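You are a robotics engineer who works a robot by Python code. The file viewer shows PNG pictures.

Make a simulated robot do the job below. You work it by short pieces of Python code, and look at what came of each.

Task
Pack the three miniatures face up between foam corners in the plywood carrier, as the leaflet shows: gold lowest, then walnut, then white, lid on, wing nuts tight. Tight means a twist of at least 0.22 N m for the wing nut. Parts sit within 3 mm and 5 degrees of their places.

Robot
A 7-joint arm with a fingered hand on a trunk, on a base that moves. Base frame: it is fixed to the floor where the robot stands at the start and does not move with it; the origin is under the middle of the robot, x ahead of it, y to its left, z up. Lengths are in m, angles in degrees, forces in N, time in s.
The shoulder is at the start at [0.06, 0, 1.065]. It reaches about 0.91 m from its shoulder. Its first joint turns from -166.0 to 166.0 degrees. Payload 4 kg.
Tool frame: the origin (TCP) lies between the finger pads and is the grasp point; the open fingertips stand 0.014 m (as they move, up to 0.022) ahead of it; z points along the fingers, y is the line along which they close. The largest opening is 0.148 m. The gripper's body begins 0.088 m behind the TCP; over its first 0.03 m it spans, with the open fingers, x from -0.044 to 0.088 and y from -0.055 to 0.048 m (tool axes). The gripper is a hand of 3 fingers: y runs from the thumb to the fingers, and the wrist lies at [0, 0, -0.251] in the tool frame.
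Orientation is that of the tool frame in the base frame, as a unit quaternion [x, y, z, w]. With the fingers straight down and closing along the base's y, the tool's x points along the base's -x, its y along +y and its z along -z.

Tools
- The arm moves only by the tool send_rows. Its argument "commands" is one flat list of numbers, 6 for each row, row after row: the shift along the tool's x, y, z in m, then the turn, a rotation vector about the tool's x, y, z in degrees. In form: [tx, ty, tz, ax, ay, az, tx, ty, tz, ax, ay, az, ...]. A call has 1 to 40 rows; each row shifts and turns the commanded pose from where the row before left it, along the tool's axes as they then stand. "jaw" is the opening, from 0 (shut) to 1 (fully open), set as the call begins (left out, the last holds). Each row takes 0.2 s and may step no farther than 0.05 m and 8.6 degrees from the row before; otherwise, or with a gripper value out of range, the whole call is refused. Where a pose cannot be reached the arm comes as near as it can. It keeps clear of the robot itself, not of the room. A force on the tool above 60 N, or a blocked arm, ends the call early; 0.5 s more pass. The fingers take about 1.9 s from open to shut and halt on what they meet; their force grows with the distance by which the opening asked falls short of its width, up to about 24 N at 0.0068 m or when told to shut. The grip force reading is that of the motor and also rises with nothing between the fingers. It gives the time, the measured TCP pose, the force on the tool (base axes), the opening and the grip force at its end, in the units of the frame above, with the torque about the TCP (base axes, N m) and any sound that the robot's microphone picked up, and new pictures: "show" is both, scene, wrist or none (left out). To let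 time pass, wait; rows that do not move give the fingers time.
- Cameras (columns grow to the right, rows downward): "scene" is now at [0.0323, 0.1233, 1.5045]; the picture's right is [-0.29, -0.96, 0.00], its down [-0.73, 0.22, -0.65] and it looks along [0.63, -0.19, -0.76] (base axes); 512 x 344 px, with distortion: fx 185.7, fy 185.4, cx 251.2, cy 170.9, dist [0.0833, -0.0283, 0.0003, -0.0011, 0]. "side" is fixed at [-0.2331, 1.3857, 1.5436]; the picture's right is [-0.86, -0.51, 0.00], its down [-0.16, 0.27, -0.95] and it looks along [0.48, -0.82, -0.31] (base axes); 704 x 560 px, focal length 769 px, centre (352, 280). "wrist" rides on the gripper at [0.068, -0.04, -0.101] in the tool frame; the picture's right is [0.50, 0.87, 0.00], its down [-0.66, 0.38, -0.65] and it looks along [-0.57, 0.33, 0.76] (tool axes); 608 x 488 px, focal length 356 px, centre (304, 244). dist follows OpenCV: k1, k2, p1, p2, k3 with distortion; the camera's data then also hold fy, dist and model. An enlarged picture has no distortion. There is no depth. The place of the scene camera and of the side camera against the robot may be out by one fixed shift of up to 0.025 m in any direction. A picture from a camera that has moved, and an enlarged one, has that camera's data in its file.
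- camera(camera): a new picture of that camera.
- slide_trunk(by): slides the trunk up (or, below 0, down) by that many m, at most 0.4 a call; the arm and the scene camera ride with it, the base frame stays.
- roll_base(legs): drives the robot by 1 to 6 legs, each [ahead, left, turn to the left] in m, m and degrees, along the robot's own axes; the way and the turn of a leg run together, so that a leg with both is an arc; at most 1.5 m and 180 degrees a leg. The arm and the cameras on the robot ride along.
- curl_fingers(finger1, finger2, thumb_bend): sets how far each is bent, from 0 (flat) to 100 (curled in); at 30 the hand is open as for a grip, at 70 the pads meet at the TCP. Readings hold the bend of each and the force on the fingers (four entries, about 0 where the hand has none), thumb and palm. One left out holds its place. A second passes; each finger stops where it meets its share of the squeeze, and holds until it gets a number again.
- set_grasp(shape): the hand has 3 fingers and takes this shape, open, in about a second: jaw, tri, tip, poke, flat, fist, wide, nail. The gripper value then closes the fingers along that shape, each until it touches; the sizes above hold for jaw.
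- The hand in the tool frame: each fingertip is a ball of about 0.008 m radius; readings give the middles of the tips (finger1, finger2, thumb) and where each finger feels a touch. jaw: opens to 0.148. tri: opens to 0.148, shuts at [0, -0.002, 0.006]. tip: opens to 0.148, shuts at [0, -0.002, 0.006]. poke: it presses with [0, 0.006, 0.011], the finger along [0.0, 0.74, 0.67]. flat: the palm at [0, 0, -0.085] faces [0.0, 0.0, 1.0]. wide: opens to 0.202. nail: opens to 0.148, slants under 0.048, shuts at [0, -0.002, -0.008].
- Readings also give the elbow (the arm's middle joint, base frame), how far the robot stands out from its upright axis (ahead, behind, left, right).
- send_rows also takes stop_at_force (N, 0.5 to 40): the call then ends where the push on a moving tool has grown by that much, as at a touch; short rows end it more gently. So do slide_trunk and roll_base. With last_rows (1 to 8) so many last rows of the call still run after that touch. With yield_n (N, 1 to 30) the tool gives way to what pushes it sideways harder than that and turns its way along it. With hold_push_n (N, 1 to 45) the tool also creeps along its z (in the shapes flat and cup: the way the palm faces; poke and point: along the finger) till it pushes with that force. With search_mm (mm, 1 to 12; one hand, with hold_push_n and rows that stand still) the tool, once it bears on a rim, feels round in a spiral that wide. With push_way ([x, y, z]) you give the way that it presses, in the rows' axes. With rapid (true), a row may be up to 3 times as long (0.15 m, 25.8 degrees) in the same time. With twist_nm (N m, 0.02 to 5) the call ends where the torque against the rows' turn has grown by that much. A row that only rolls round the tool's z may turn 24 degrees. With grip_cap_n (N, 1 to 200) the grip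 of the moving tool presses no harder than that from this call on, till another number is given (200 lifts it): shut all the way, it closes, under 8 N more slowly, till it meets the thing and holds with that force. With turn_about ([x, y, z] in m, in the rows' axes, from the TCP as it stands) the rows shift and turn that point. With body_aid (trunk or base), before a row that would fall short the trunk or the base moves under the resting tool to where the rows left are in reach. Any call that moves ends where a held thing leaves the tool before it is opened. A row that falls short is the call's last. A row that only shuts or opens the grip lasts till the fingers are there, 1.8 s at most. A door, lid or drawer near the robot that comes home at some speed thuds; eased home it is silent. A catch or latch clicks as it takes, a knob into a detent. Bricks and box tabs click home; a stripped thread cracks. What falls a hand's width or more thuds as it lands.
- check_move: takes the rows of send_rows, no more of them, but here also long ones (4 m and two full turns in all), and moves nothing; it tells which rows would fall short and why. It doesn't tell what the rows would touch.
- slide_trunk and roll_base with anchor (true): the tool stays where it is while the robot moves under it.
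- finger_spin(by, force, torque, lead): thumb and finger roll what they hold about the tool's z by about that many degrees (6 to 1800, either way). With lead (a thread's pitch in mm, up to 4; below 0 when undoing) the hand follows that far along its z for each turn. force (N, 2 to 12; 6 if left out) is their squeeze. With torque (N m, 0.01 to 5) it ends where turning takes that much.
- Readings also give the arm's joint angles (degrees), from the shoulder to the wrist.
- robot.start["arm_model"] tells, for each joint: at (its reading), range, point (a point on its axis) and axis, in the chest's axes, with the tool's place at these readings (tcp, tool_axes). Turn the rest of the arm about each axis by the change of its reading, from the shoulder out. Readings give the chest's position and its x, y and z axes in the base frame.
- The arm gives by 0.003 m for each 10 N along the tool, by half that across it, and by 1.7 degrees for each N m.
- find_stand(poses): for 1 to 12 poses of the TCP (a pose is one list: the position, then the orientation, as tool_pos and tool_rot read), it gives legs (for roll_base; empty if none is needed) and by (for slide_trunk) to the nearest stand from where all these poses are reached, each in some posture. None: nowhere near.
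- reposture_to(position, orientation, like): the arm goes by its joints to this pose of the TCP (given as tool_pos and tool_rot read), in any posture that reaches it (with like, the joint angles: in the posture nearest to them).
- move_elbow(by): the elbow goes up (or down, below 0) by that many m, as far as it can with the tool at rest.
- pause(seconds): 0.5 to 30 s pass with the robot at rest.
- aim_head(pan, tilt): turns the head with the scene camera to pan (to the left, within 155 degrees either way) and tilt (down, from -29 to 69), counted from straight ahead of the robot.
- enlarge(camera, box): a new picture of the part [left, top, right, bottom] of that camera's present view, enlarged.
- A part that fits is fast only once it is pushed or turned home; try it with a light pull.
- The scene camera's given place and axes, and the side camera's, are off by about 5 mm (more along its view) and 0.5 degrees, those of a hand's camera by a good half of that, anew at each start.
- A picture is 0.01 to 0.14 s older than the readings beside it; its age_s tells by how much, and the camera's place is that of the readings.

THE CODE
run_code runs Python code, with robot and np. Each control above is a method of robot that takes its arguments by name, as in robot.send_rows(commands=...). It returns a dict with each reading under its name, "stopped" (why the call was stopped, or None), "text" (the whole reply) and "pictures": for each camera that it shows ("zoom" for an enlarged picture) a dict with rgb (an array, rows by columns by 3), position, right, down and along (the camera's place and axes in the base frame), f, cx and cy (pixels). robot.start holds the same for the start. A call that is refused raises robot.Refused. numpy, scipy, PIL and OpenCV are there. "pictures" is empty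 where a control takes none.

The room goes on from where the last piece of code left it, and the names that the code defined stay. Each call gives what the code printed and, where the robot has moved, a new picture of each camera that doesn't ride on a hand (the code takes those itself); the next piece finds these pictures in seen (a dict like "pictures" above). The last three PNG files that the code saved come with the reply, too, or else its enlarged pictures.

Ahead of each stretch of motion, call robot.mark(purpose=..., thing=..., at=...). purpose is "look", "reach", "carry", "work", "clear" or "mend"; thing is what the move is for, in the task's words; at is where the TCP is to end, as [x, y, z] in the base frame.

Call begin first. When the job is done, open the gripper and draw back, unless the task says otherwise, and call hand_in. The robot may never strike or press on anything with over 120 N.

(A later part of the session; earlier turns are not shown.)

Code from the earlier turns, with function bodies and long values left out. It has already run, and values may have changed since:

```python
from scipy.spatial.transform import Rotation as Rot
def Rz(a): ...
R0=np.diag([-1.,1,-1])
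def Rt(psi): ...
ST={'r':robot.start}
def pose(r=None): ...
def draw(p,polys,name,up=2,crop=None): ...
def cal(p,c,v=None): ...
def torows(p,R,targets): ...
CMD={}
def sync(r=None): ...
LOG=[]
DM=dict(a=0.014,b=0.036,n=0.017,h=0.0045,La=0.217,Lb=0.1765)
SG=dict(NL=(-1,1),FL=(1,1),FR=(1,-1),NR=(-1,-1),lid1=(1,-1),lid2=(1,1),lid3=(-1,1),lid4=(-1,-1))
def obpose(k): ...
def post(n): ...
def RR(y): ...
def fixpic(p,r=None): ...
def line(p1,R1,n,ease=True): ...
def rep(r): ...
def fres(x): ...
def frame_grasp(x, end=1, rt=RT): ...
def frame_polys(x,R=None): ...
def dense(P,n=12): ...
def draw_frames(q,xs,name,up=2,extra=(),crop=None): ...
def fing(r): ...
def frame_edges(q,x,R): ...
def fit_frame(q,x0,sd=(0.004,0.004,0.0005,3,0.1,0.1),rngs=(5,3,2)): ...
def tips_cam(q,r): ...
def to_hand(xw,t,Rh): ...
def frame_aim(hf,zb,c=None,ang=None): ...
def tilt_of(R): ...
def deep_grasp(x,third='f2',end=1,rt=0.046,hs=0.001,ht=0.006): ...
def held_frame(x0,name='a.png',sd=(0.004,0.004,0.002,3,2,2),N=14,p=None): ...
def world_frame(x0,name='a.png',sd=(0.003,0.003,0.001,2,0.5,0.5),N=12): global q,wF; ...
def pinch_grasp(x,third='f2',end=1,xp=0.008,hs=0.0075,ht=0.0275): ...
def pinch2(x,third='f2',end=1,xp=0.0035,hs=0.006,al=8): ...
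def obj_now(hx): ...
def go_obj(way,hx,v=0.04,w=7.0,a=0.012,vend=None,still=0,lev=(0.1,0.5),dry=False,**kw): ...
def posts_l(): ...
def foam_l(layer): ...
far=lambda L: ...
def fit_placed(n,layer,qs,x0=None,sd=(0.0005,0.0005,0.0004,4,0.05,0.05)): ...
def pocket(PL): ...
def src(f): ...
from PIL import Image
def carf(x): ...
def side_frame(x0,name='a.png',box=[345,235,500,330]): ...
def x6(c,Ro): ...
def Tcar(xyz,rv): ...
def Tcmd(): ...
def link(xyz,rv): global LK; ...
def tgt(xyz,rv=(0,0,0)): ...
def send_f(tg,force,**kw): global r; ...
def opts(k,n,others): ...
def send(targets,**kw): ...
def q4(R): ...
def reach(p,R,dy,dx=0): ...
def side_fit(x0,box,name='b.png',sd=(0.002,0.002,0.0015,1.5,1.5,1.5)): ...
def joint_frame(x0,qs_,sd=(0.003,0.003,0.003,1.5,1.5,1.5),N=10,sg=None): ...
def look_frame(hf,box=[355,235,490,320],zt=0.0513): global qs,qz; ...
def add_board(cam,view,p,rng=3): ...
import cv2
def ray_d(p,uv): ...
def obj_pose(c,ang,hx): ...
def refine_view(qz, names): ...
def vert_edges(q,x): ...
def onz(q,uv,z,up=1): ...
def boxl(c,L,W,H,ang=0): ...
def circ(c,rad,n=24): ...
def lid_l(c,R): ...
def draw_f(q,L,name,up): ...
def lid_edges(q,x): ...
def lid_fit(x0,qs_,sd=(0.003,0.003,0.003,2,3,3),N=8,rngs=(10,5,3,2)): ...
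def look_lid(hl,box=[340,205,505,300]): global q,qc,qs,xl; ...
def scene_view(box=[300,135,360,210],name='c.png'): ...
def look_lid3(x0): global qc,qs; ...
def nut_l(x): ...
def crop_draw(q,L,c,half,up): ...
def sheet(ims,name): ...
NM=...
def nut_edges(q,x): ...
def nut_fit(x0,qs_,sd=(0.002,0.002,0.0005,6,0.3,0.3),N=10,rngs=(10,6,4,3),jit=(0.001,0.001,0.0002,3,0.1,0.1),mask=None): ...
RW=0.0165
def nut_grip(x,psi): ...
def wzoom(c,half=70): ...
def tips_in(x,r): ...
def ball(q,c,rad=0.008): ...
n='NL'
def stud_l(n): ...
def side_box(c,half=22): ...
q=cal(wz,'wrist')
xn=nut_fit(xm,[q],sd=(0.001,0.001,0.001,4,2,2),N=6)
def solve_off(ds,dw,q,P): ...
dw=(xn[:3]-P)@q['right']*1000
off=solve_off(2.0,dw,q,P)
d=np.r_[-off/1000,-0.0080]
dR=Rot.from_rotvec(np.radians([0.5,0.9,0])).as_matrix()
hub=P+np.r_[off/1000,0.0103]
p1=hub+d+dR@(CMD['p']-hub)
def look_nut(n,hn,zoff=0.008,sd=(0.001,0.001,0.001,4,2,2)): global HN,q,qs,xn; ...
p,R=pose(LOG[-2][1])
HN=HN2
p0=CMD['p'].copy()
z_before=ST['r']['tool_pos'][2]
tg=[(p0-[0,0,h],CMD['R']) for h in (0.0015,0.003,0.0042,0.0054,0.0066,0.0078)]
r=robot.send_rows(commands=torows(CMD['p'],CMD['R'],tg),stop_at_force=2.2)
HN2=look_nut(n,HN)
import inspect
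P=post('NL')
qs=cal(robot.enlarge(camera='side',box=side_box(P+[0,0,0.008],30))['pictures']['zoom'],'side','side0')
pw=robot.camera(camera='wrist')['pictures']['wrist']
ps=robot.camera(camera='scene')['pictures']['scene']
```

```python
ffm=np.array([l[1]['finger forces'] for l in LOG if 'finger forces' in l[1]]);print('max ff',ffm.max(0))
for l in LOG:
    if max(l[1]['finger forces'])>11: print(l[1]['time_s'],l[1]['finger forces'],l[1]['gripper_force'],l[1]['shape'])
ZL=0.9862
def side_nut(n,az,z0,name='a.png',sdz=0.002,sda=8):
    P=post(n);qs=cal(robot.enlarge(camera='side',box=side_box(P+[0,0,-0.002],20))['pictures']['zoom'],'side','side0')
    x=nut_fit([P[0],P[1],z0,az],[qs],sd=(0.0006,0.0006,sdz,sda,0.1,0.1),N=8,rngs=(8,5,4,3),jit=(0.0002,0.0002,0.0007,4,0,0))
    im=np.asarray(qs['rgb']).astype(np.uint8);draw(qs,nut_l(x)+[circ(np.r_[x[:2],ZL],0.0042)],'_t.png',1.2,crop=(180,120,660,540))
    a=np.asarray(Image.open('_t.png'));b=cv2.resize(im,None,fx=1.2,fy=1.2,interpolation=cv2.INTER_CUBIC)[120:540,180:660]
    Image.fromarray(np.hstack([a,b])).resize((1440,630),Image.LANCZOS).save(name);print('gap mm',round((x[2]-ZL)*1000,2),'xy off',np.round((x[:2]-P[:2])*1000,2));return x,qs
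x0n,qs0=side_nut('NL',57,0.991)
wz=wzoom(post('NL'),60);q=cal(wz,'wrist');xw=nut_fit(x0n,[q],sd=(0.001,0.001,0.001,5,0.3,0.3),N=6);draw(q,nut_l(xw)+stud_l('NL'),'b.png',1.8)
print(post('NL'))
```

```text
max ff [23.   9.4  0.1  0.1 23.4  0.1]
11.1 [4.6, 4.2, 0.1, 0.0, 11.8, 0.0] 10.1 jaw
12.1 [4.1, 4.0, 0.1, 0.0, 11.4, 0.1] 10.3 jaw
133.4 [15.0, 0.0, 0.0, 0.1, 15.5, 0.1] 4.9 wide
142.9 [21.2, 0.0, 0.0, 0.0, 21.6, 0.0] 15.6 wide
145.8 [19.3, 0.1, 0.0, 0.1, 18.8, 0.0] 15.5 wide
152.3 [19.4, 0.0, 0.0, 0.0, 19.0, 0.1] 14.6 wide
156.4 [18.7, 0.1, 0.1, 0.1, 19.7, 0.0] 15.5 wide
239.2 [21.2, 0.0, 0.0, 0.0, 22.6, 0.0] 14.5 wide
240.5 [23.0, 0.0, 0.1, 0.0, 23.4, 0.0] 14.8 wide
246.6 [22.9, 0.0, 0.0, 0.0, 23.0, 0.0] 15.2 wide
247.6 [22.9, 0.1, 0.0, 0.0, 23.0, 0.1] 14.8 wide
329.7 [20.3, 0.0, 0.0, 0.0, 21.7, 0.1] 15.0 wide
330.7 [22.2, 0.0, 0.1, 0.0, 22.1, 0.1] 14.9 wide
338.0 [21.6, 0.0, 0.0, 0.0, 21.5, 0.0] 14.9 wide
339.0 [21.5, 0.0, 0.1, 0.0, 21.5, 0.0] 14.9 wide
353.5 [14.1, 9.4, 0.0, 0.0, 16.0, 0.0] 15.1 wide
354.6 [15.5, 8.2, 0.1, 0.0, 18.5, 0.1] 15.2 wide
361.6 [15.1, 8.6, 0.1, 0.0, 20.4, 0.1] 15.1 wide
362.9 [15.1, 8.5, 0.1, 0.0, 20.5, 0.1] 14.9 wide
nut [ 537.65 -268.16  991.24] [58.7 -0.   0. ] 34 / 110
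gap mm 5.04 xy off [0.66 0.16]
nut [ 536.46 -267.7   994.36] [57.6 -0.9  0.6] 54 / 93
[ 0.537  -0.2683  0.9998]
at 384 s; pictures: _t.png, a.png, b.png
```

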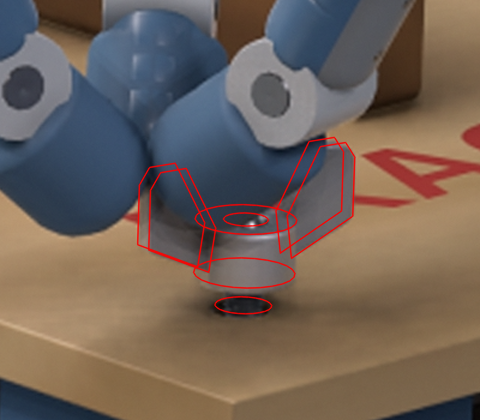

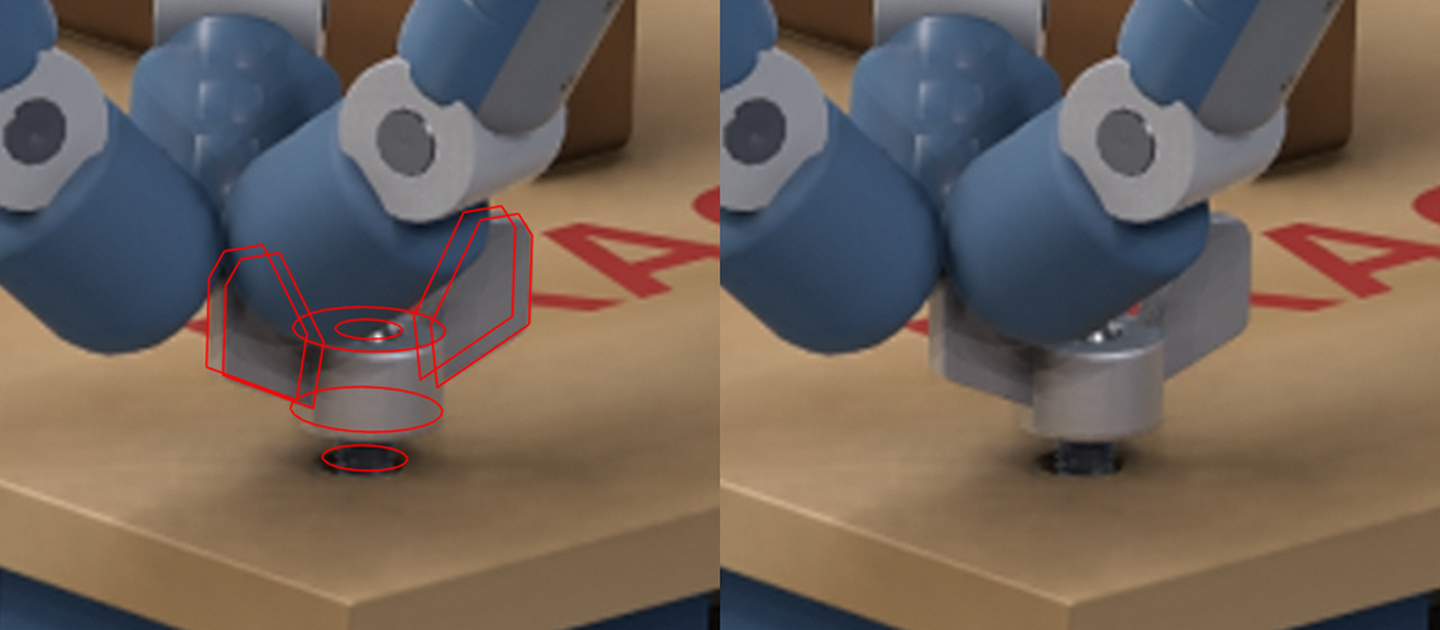

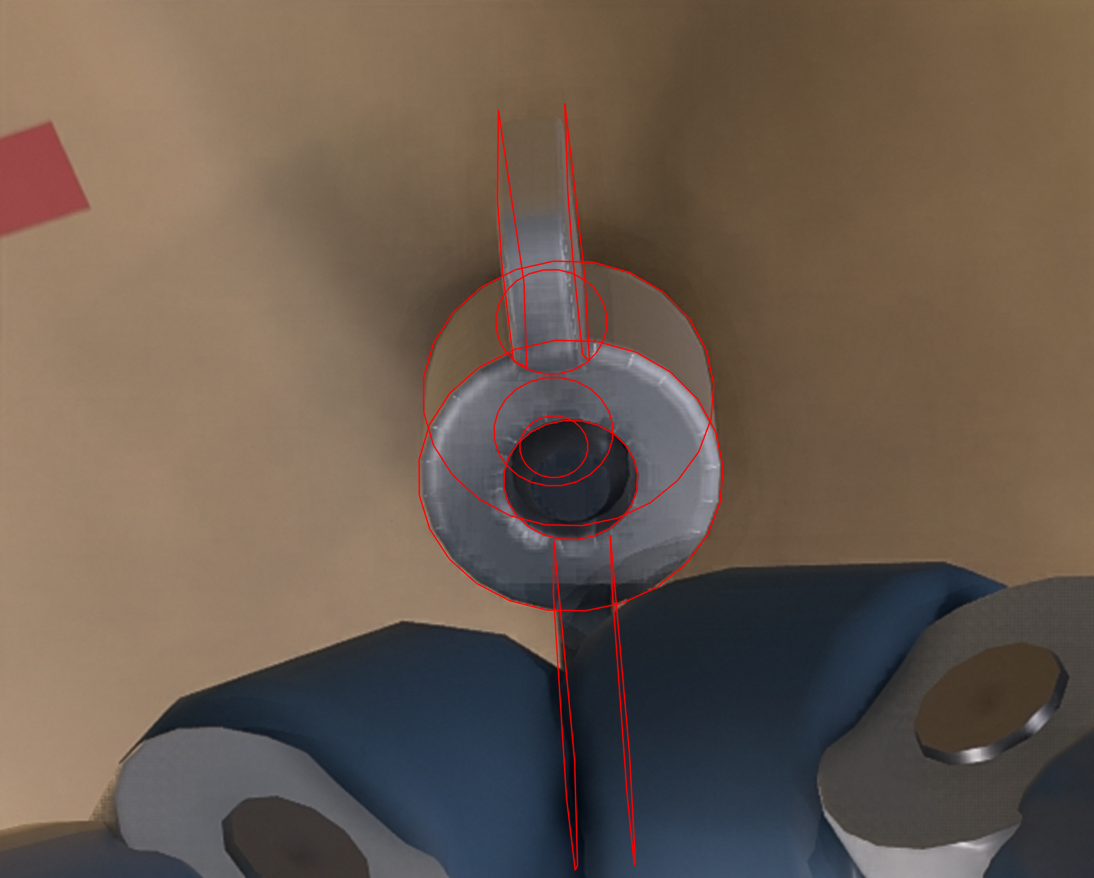

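```python
u2=lambda a:np.array([np.cos(np.radians(a)),np.sin(np.radians(a)),0.])
RS=0.033;JS=(RS-0.008)/0.074;RC=0.0215
def thumb_at(P,th,psi,z,R=RC,r=RS):
    p=P+R*u2(th)-(r+0.002)*u2(270+psi);p[2]=z;return p
def circle(P,psi,th0,th1,z0,z1,step=30,R=RC):
    n=int(np.ceil(abs(th1-th0)/step));return [(thumb_at(P,th0+(th1-th0)*k/n,psi,z0+(z1-z0)*k/n,R),psi) for k in range(1,n+1)]
p,R=pose();CMD['p']=np.r_[CMD['p'][:2]-[0.0007,-0.0006],p[2]-0.0005]
PS={'NL':post('NL')+[0.0003,0.0002,0]};P=PS['NL'];psi=22.
p0=CMD['p'].copy()
tg=[(p0+[0,0,0.001],psi),(p0+[0,0,0.001],psi),(p0+[-0.001,0,-0.001],psi)]
tg+=[(thumb_at(P,-42,psi,1.0155,0.025),psi),(thumb_at(P,-55,psi,1.012,0.023),psi),(thumb_at(P,-72,psi,1.0107,0.022),psi)]
tg+=circle(P,psi,-72,-450,1.0107,1.0097,24)
print(np.round(np.diff(np.array([p0]+[t[0] for t in tg]),axis=0)*1000,1)[:9])
print(robot.check_move(commands=torows(CMD['p'],CMD['R'],tg))['text'])
robot.mark(purpose='work',thing='wing nut',at=[float(v) for v in tg[-1][0]])
r=send(tg[:3],jaw=JS);rep(r);fing(r)
x1,qs1=side_nut('NL',57,0.991)
```

```text
[[ 0.   0.   1. ]
 [ 0.   0.   0. ]
 [-1.   0.  -2. ]
 [-4.2  1.3 -2.4]
 [-5.4 -2.1 -3.5]
 [-6.4 -2.1 -1.3]
 [-8.9 -0.5 -0.1]
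 [-8.4  2.6 -0.1]
 [-6.6  5.8 -0.1]]
every row is in reach
fingertips at the last pose, as now bent (base frame): [[0.516, -0.259, 1.003], [0.529, -0.251, 1.003], [0.527, -0.264, 1.004]]
t 385.0 stop None p [ 0.5461 -0.2559  1.0169] err [-0.9 -2.2 -1. ] rot [-0.07 -0.25  0.01] F [0.3, -0.3, 0.1] T [-0.01, 0.04, 0.01] gap 0.0342 ff [0.1, 0.1, 0.0, 0.0, 0.0, 0.1]
bend [61.0, 61.0, 61.0] r [0.0251, 0.025, 0.025] [[0.0219, 0.0122, 0.0052], [-0.0216, 0.0126, 0.0057], [0.0, -0.025, 0.0057]] ff [0.1, 0.1, 0.0, 0.0, 0.0, 0.1] None
nut [ 537.03 -268.26  990.11] [54.9  2.3  0. ] 40 / 110
gap mm 3.91 xy off [0.04 0.06]
at 385 s; pictures: scene, side, _t.png, a.png
```

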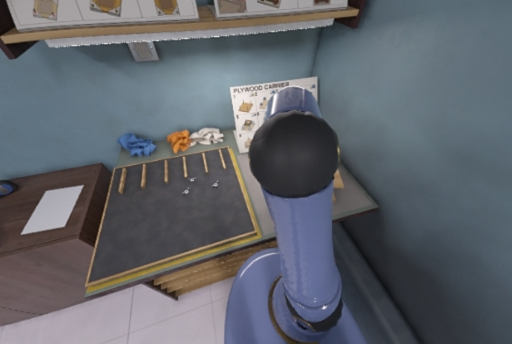

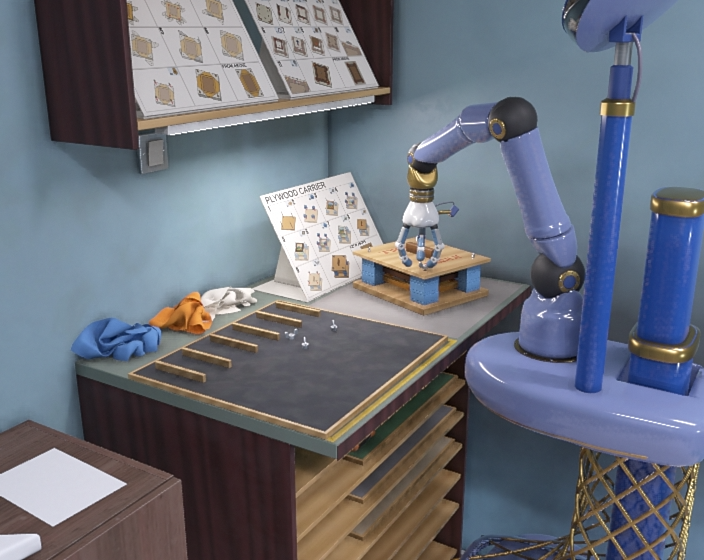

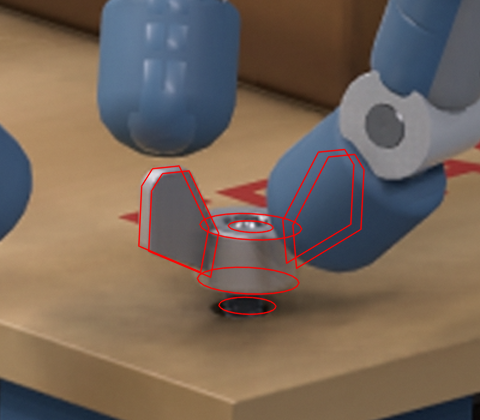

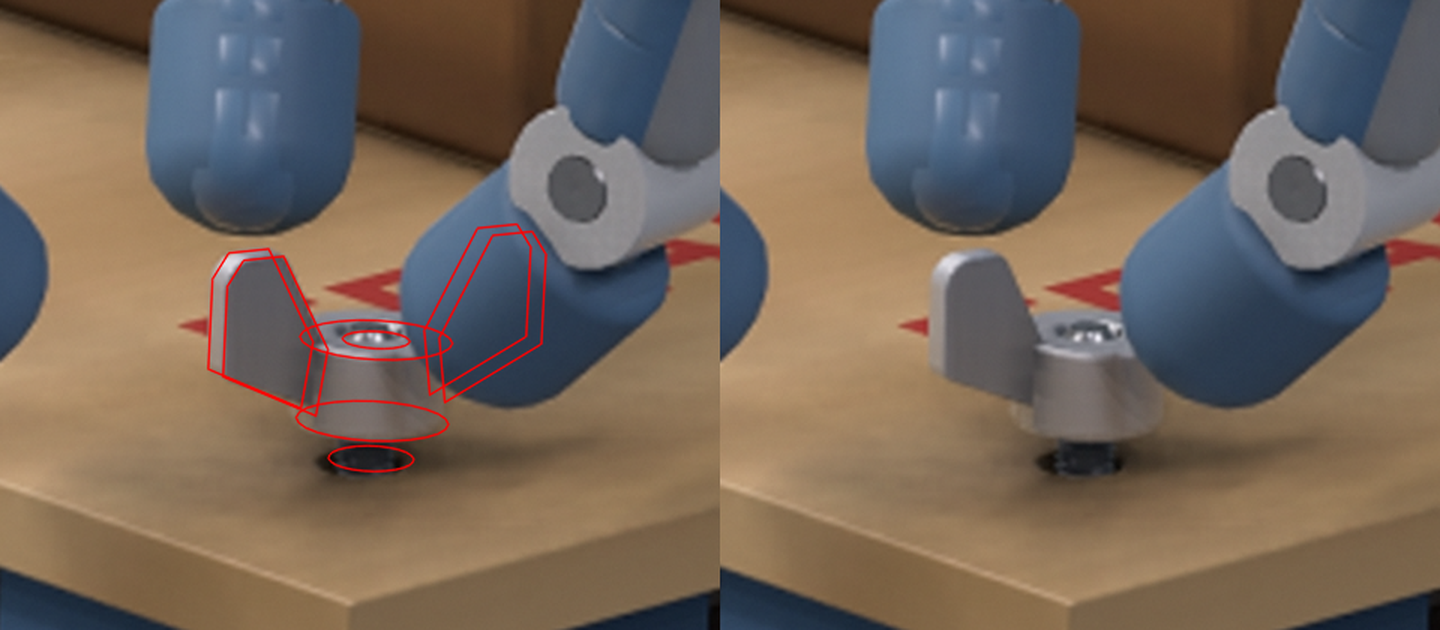

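```python
print(r['text'])
rr=robot.camera(camera='wrist');print({k:v for k,v in rr.items() if k not in('pictures',)})
```

```text
time_s: 385.0
tool_pos: [0.5461, -0.2559, 1.0169]
tool_rot: [-0.191, 0.982, -0.001, 0.002]
ft_force: [0.3, -0.3, 0.1]
wrist_torque: [-0.01, 0.04, 0.01]
finger_gap: 0.0342
gripper_force: 0.1
shape: wide
bend: [61.0, 61.0, 61.0]
finger forces: [0.1, 0.1, 0.0, 0.0, 0.0, 0.1]
fingertips: [[0.0219, 0.0122, 0.0052], [-0.0216, 0.0126, 0.0057], [0.0, -0.025, 0.0057]]
joint angles: [-43.8, 16.5, -67.5, 111.7, 17.3, 62.7, -143.2]
elbow: [0.2787, -0.1062, 1.3864]
joints allow a turn about the tool's z of: [360.0, -30.0]
trunk travel left (down, up): [-0.501, 0.089]
robot x, y, heading: [0.1191, -0.1609, -0.5]
stands out: [0.482, 0.352, 0.319, 0.308]
chest position: [0.1184, -0.1575, 1.0659]
chest axes: [[1.0, -0.0066, -0.0001], [0.0066, 1.0, 0.0], [0.0001, 0.0, 1.0]]
head pan, tilt: [-16.7, 49.2]
{'stopped': None, 'text': 'taken', 'taken': ''}
at 385 s; pictures: none, as the robot has not moved
```

```python
pw=cal(fixpic(robot.camera(camera='wrist')['pictures']['wrist']),'wrist');p,R=pose()
L=[]
for rr_ in (0.025,0.033):
    for a in (150,30,270): L.append(ball(pw,p+rr_*u2(a+22)-[0,0,0.0055]))
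draw(pw,L+nut_l(np.r_[P[:2],0.9907,57]),'a.png',2,crop=(300,100,950,800))
```

```text
at 385 s; pictures: a.png
```

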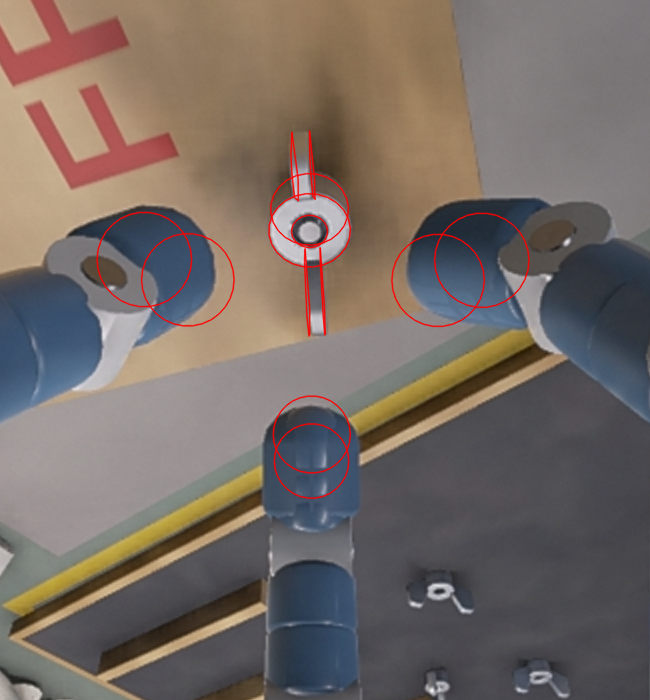

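```python
p,R=pose();CMD['p']=p+[0.0003,0.0005,0.0003]
tg2=tg[3:]
r=robot.send_rows(commands=torows(CMD['p'],CMD['R'],tg2),stop_at_force=4.0);ST['r']=r
if r['stopped']: sync(r)
else: CMD['p']=np.array(tg2[-1][0]);CMD['R']=Rt(psi);CMD['y']=psi
rep(r);fing(r);print(r['text'][-300:])
def wrist_nut(n,az,z0,name='b.png',sda=15):
    global q
    P=PS.get(n,post(n));q=cal(wzoom(np.r_[P[:2],z0+0.01],80),'wrist');x=nut_fit([P[0],P[1],z0,az],[q],sd=(0.001,0.001,0.001,sda,0.2,0.2),N=8,rngs=(16,10,6,4,3),jit=(0.0004,0.0004,0.0004,sda/2,0,0));draw(q,nut_l(x),name,1.4);return x
xw=wrist_nut('NL',57,0.9897)
x1,qs1=side_nut('NL',xw[3],0.9897,sda=2)
```

```text
t 391.8 stop None p [ 0.5253 -0.2549  1.0096] err [ 1.1  2.3 -0.1] rot [-0.05 -0.36  0.01] F [3.2, 0.5, -0.1] T [-0.02, -0.05, 0.09] gap 0.05 ff [0.0, 0.0, 0.0, 0.0, 2.0, 0.0]
bend [57.0, 57.0, 56.0] r [0.0317, 0.0323, 0.0336] [[0.0274, 0.0159, 0.0052], [-0.0279, 0.0162, 0.0056], [-0.0003, -0.0336, 0.0056]] ff [0.0, 0.0, 0.0, 0.0, 2.0, 0.0] [None, None, [0.0057, -0.0288, 0.0062]]
z of: [360.0, -40.0]
trunk travel left (down, up): [-0.501, 0.089]
robot x, y, heading: [0.1191, -0.1609, -0.5]
stands out: [0.46, 0.352, 0.319, 0.308]
chest position: [0.117, -0.1568, 1.0641]
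chest axes: [[1.0, -0.0066, -0.0001], [0.0066, 1.0, 0.0], [0.0001, 0.0, 1.0]]
head pan, tilt: [-16.7, 49.2]
nut [ 537.21 -267.23  990.76] [56.9  0.   1.1] 42 / 109
nut [ 536.56 -268.44  989.85] [62.3 -0.   0. ] 40 / 109
gap mm 3.65 xy off [-0.43 -0.12]
at 392 s; pictures: scene, side, b.png, _t.png, a.png
```

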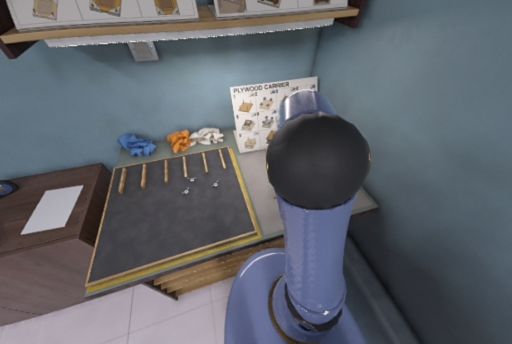

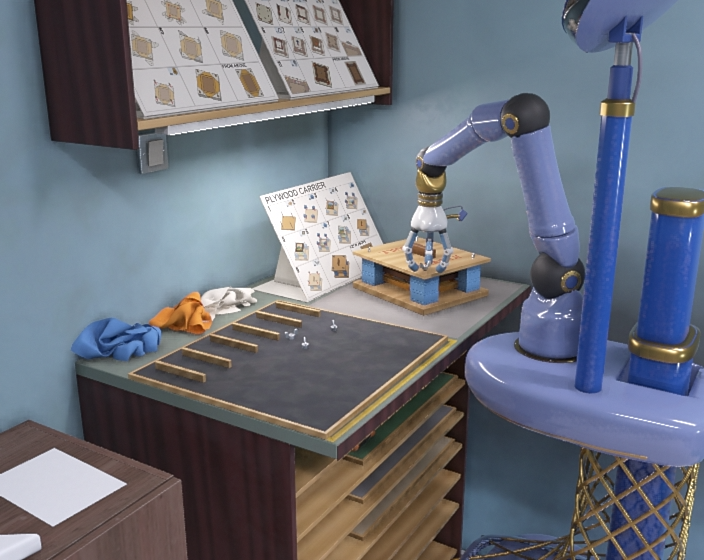

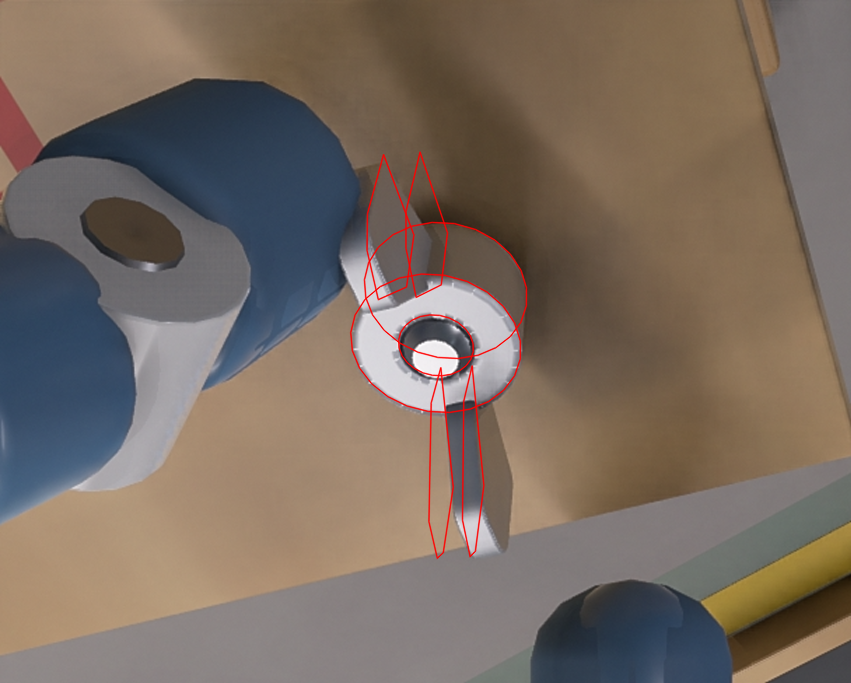

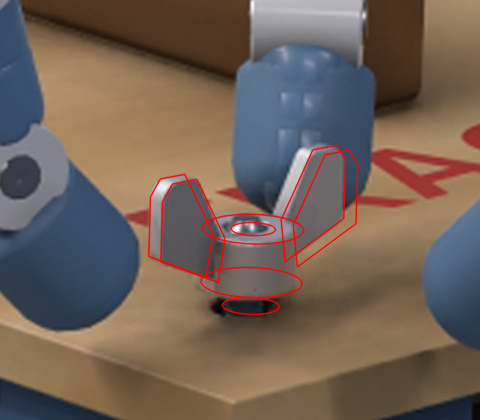

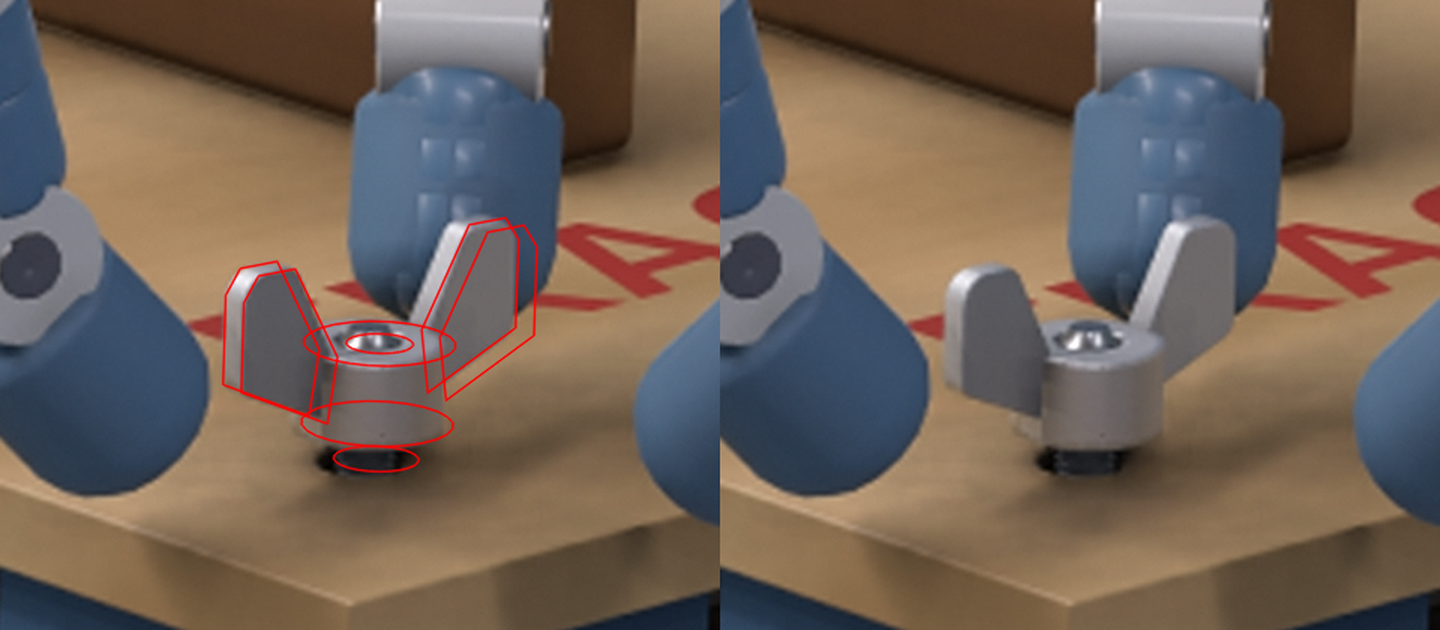

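```python
CMD['p']=CMD['p']+[0,0.001,0]
tg=circle(P,psi,-450,-450-720,1.0097,1.0079,30,R=0.0225)
robot.mark(purpose='work',thing='wing nut',at=[float(v) for v in tg[-1][0]])
r=send(tg);rep(r);fing(r)
def tq(r,P):
    p=np.array(r['tool_pos']);return r['wrist_torque'][2]+np.cross(p-P,r['ft_force'])[2]
print('torque about stud',tq(r,P))
xw=wrist_nut('NL',66,0.9877,sda=10)
x1,qs2=side_nut('NL',xw[3],0.9877,sda=3)
```

```text
t 397.1 stop None p [ 0.5261 -0.257   1.0071] err [ 1.9  1.2 -0.8] rot [-0.05 -0.36  0.01] F [0.0, -0.9, 0.2] T [0.0, 0.0, -0.01] gap 0.0501 ff [0.0, 0.0, 0.0, 0.1, 0.7, 0.1]
bend [57.0, 57.0, 56.0] r [0.0317, 0.0323, 0.0357] [[0.0274, 0.0159, 0.0052], [-0.0279, 0.0162, 0.0056], [-0.0001, -0.0357, 0.0069]] ff [0.0, 0.0, 0.0, 0.1, 0.7, 0.1] [None, None, [-0.0014, -0.0305, 0.0075]]
torque about stud 7.278008473524458e-05
nut [ 537.48 -266.21  990.27] [63.8 -0.   1.7] 35 / 109
nut [ 538.07 -268.22  988.64] [67.5  0.  -0. ] 30 / 109
gap mm 2.44 xy off [1.08 0.09]
at 397 s; pictures: scene, side, b.png, _t.png, a.png
```

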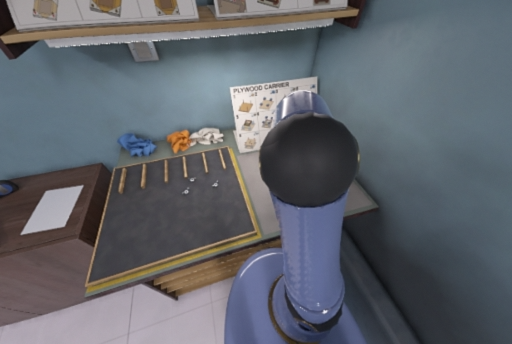

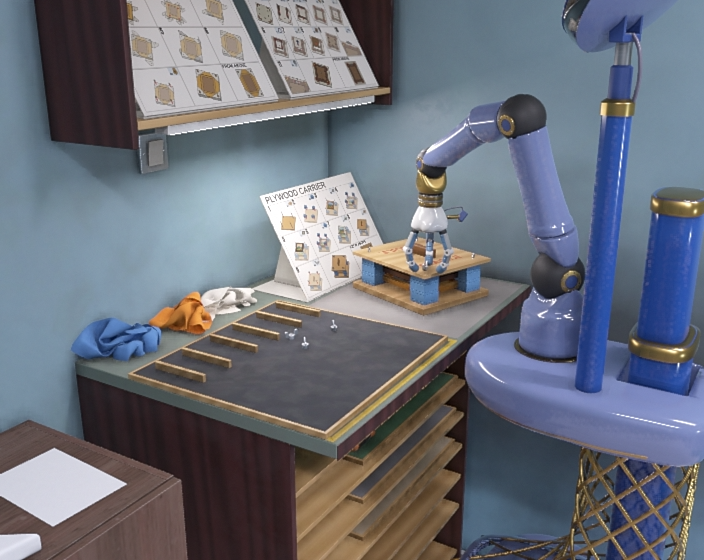

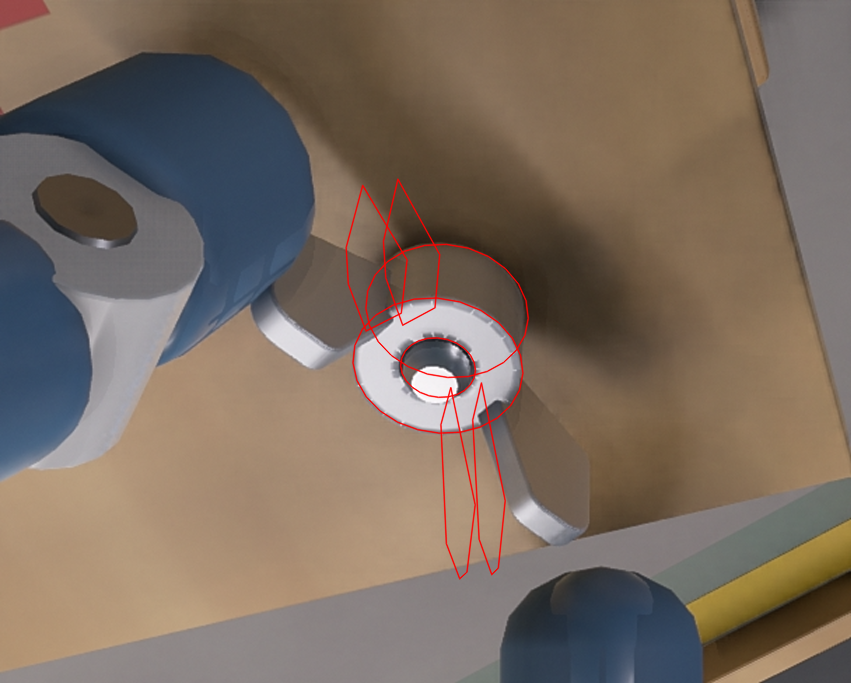

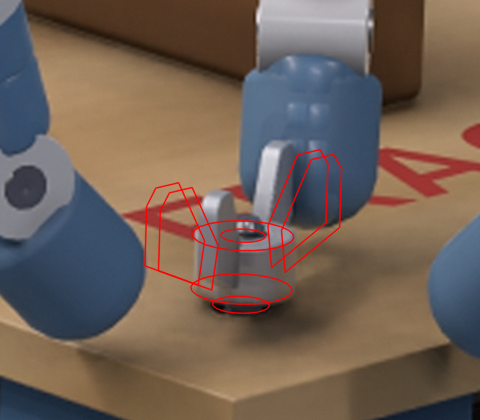

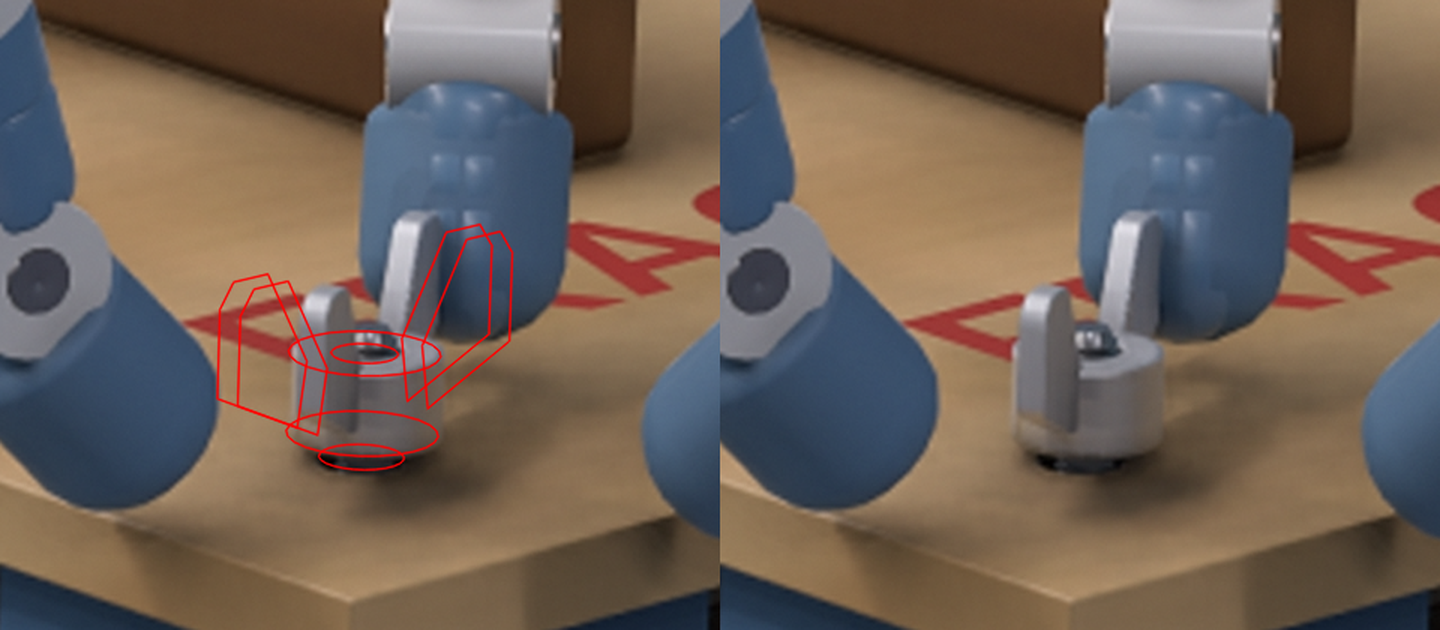

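```python
def circle2(P,psi,th0,th1,z0,z1,step=30,R=0.020,sh=0.002):
    return circle(P+sh*u2(90+psi),psi,th0,th1,z0,z1,step,R)
tg=[(thumb_at(P,-118,psi,1.0079,0.0215),psi)]+circle2(P,psi,-118,-818,1.0079,1.0068,28)
robot.mark(purpose='work',thing='wing nut',at=[float(v) for v in tg[-1][0]])
r=send(tg);rep(r);fing(r)
print('torque about stud',tq(r,P))
def wrist_nut(n,az,z0,name='b.png',span=40):
    global q
    P=PS.get(n,post(n));q=cal(wzoom(np.r_[P[:2],z0+0.01],80),'wrist');best=None
    import io,contextlib
    for a in np.arange(az-span,az+span+1,10):
        f=io.StringIO()
        with contextlib.redirect_stdout(f): x=nut_fit([P[0],P[1],z0,a],[q],sd=(0.001,0.001,0.001,8,0.1,0.1),N=2,rngs=(16,10,6,4),jit=(0.0007,0.0007,0.0007,3,0,0))
        sc=int(f.getvalue().split()[-3])
        if best is None or sc>best[0]: best=(sc,x)
    x=best[1];print('wrist nut',best[0],np.round((x[:3]-np.r_[P[:2],ZL])*1000,2),np.round(x[3],1));draw(q,nut_l(x),name,1.4);return x
xw=wrist_nut('NL',50,0.9872)
x1,qs3=side_nut('NL',xw[3],0.9872,sda=3)
```

```text
t 402.8 stop None p [ 0.5215 -0.2544  1.0077] err [ 0.9 -0.8  0.9] rot [-0.16 -0.38  0.01] F [1.7, -1.4, 0.6] T [0.0, 0.0, 0.04] gap 0.0515 ff [0.0, 0.1, 0.0, 0.0, 2.2, 0.0]
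bend [57.0, 57.0, 55.0] r [0.0317, 0.0323, 0.0378] [[0.0274, 0.0159, 0.0052], [-0.0279, 0.0162, 0.0056], [-0.0001, -0.0378, 0.007]] ff [0.0, 0.1, 0.0, 0.0, 2.2, 0.0] [None, None, [0.0014, -0.0312, 0.0066]]
torque about stud 0.038796068461968654
wrist nut 57 [ 2.92  2.22 -0.5 ] 49.6
nut [ 538.59 -268.14  987.17] [49.9 -0.  -0. ] 50 / 111
gap mm 0.97 xy off [1.6  0.17]
at 404 s; pictures: scene, side, b.png, _t.png, a.png
```

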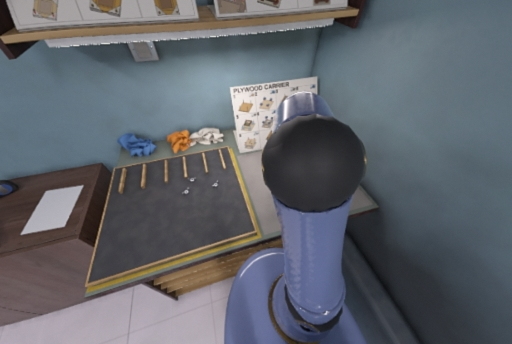

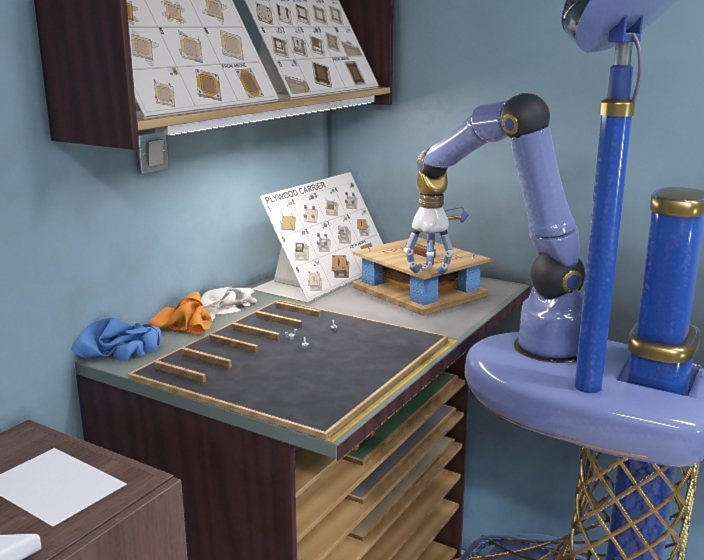

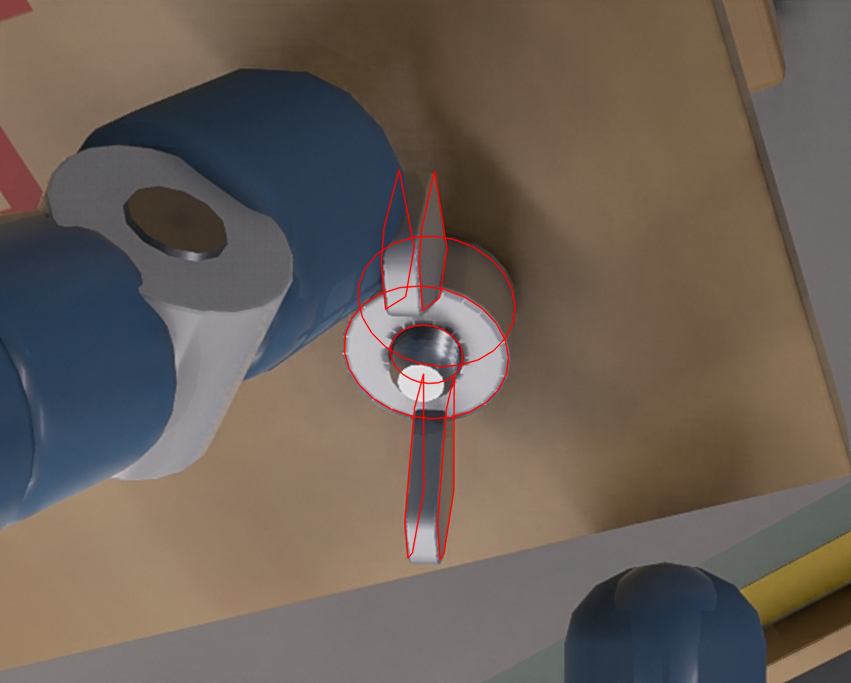

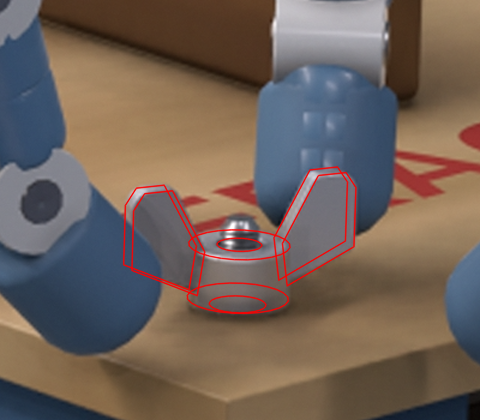

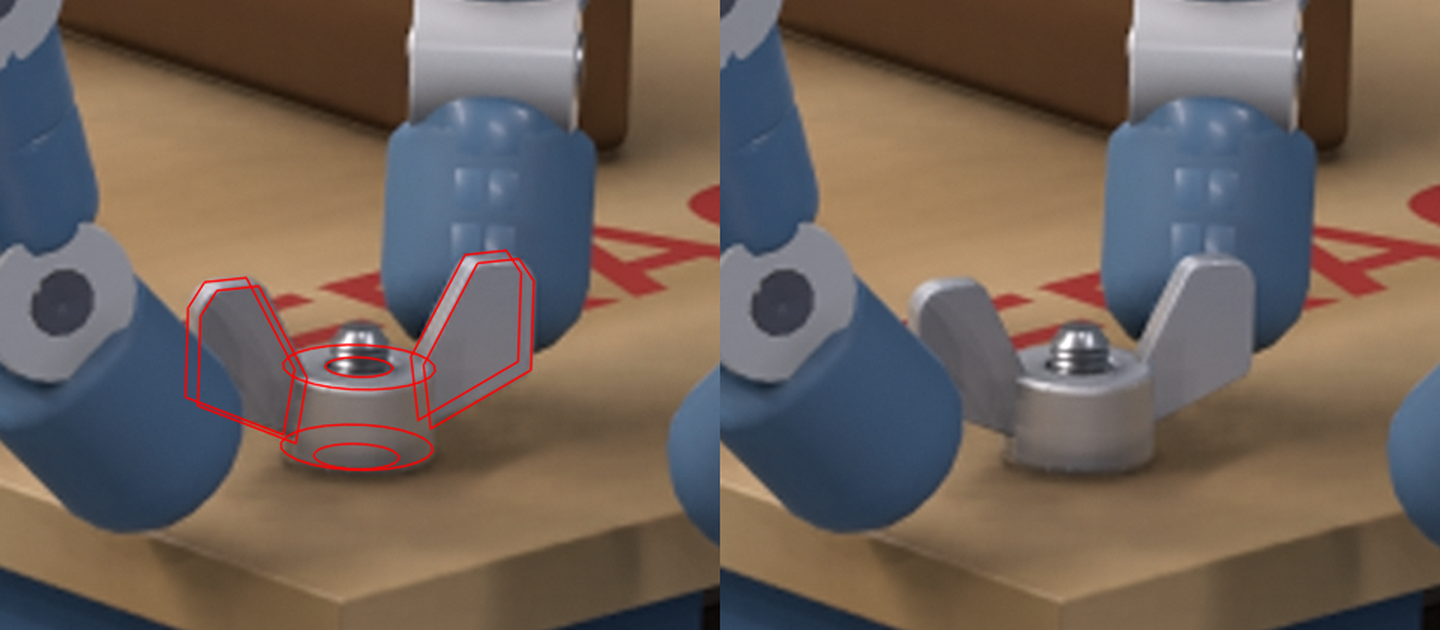

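```python
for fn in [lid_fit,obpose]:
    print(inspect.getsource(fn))
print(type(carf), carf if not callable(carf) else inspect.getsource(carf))
A=np.asarray(qs2['rgb']).astype(np.float32).mean(2);B=np.asarray(qs3['rgb']).astype(np.float32).mean(2);A0=np.asarray(qs0['rgb']).astype(np.float32).mean(2)
def shift(A,B,box):
    x0,y0,x1,y1=box;m=20;res=cv2.matchTemplate(B[max(0,y0-m):y1+m,max(0,x0-m):x1+m],A[y0:y1,x0:x1],cv2.TM_CCOEFF_NORMED);_,v,_,l=cv2.minMaxLoc(res);return l[0]-min(m,x0),l[1]-min(m,y0),round(v,2)
for nm,b in [('corner',(250,410,450,520)),('handle',(470,130,540,210))]: print(nm,shift(A0,A,b),shift(A,B,b))
qc=cal(robot.enlarge(camera='side',box=[340,205,505,330])['pictures']['zoom'],'side','side0')
c=obpose('car');print(c,DM)
def rect(a,b,z): return np.array([c[:3]*[1,1,0]+Rz(c[3])@[sx*a,sy*b,0]+[0,0,z] for sx,sy in[(1,1),(1,-1),(-1,-1),(-1,1)]])
draw(qc,[l for n in SG for l in stud_l(n)],'a.png',2)
```

```text
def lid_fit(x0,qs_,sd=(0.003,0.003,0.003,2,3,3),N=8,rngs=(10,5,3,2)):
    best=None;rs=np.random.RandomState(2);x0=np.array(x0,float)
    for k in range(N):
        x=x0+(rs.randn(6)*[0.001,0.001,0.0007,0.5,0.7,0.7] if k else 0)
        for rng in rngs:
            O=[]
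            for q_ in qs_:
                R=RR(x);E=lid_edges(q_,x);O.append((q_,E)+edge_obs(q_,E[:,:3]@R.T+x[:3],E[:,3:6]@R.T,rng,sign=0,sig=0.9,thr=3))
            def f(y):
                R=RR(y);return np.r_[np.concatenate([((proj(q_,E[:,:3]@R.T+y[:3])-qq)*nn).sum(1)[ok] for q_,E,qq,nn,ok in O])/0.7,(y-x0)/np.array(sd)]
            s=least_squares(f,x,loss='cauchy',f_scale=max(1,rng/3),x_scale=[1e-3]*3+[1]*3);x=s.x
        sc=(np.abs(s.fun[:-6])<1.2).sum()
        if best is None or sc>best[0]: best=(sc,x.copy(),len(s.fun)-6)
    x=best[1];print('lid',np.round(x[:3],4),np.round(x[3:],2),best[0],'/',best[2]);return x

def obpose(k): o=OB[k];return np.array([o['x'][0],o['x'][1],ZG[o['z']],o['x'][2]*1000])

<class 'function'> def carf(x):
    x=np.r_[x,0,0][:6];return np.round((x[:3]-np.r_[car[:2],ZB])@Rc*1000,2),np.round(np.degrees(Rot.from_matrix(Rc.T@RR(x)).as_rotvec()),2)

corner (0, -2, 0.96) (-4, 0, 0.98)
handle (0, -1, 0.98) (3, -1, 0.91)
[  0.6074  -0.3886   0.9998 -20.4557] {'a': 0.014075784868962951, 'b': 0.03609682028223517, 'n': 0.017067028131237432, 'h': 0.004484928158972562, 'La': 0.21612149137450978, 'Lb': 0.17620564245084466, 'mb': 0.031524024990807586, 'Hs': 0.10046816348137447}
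at 404 s; pictures: a.png
```

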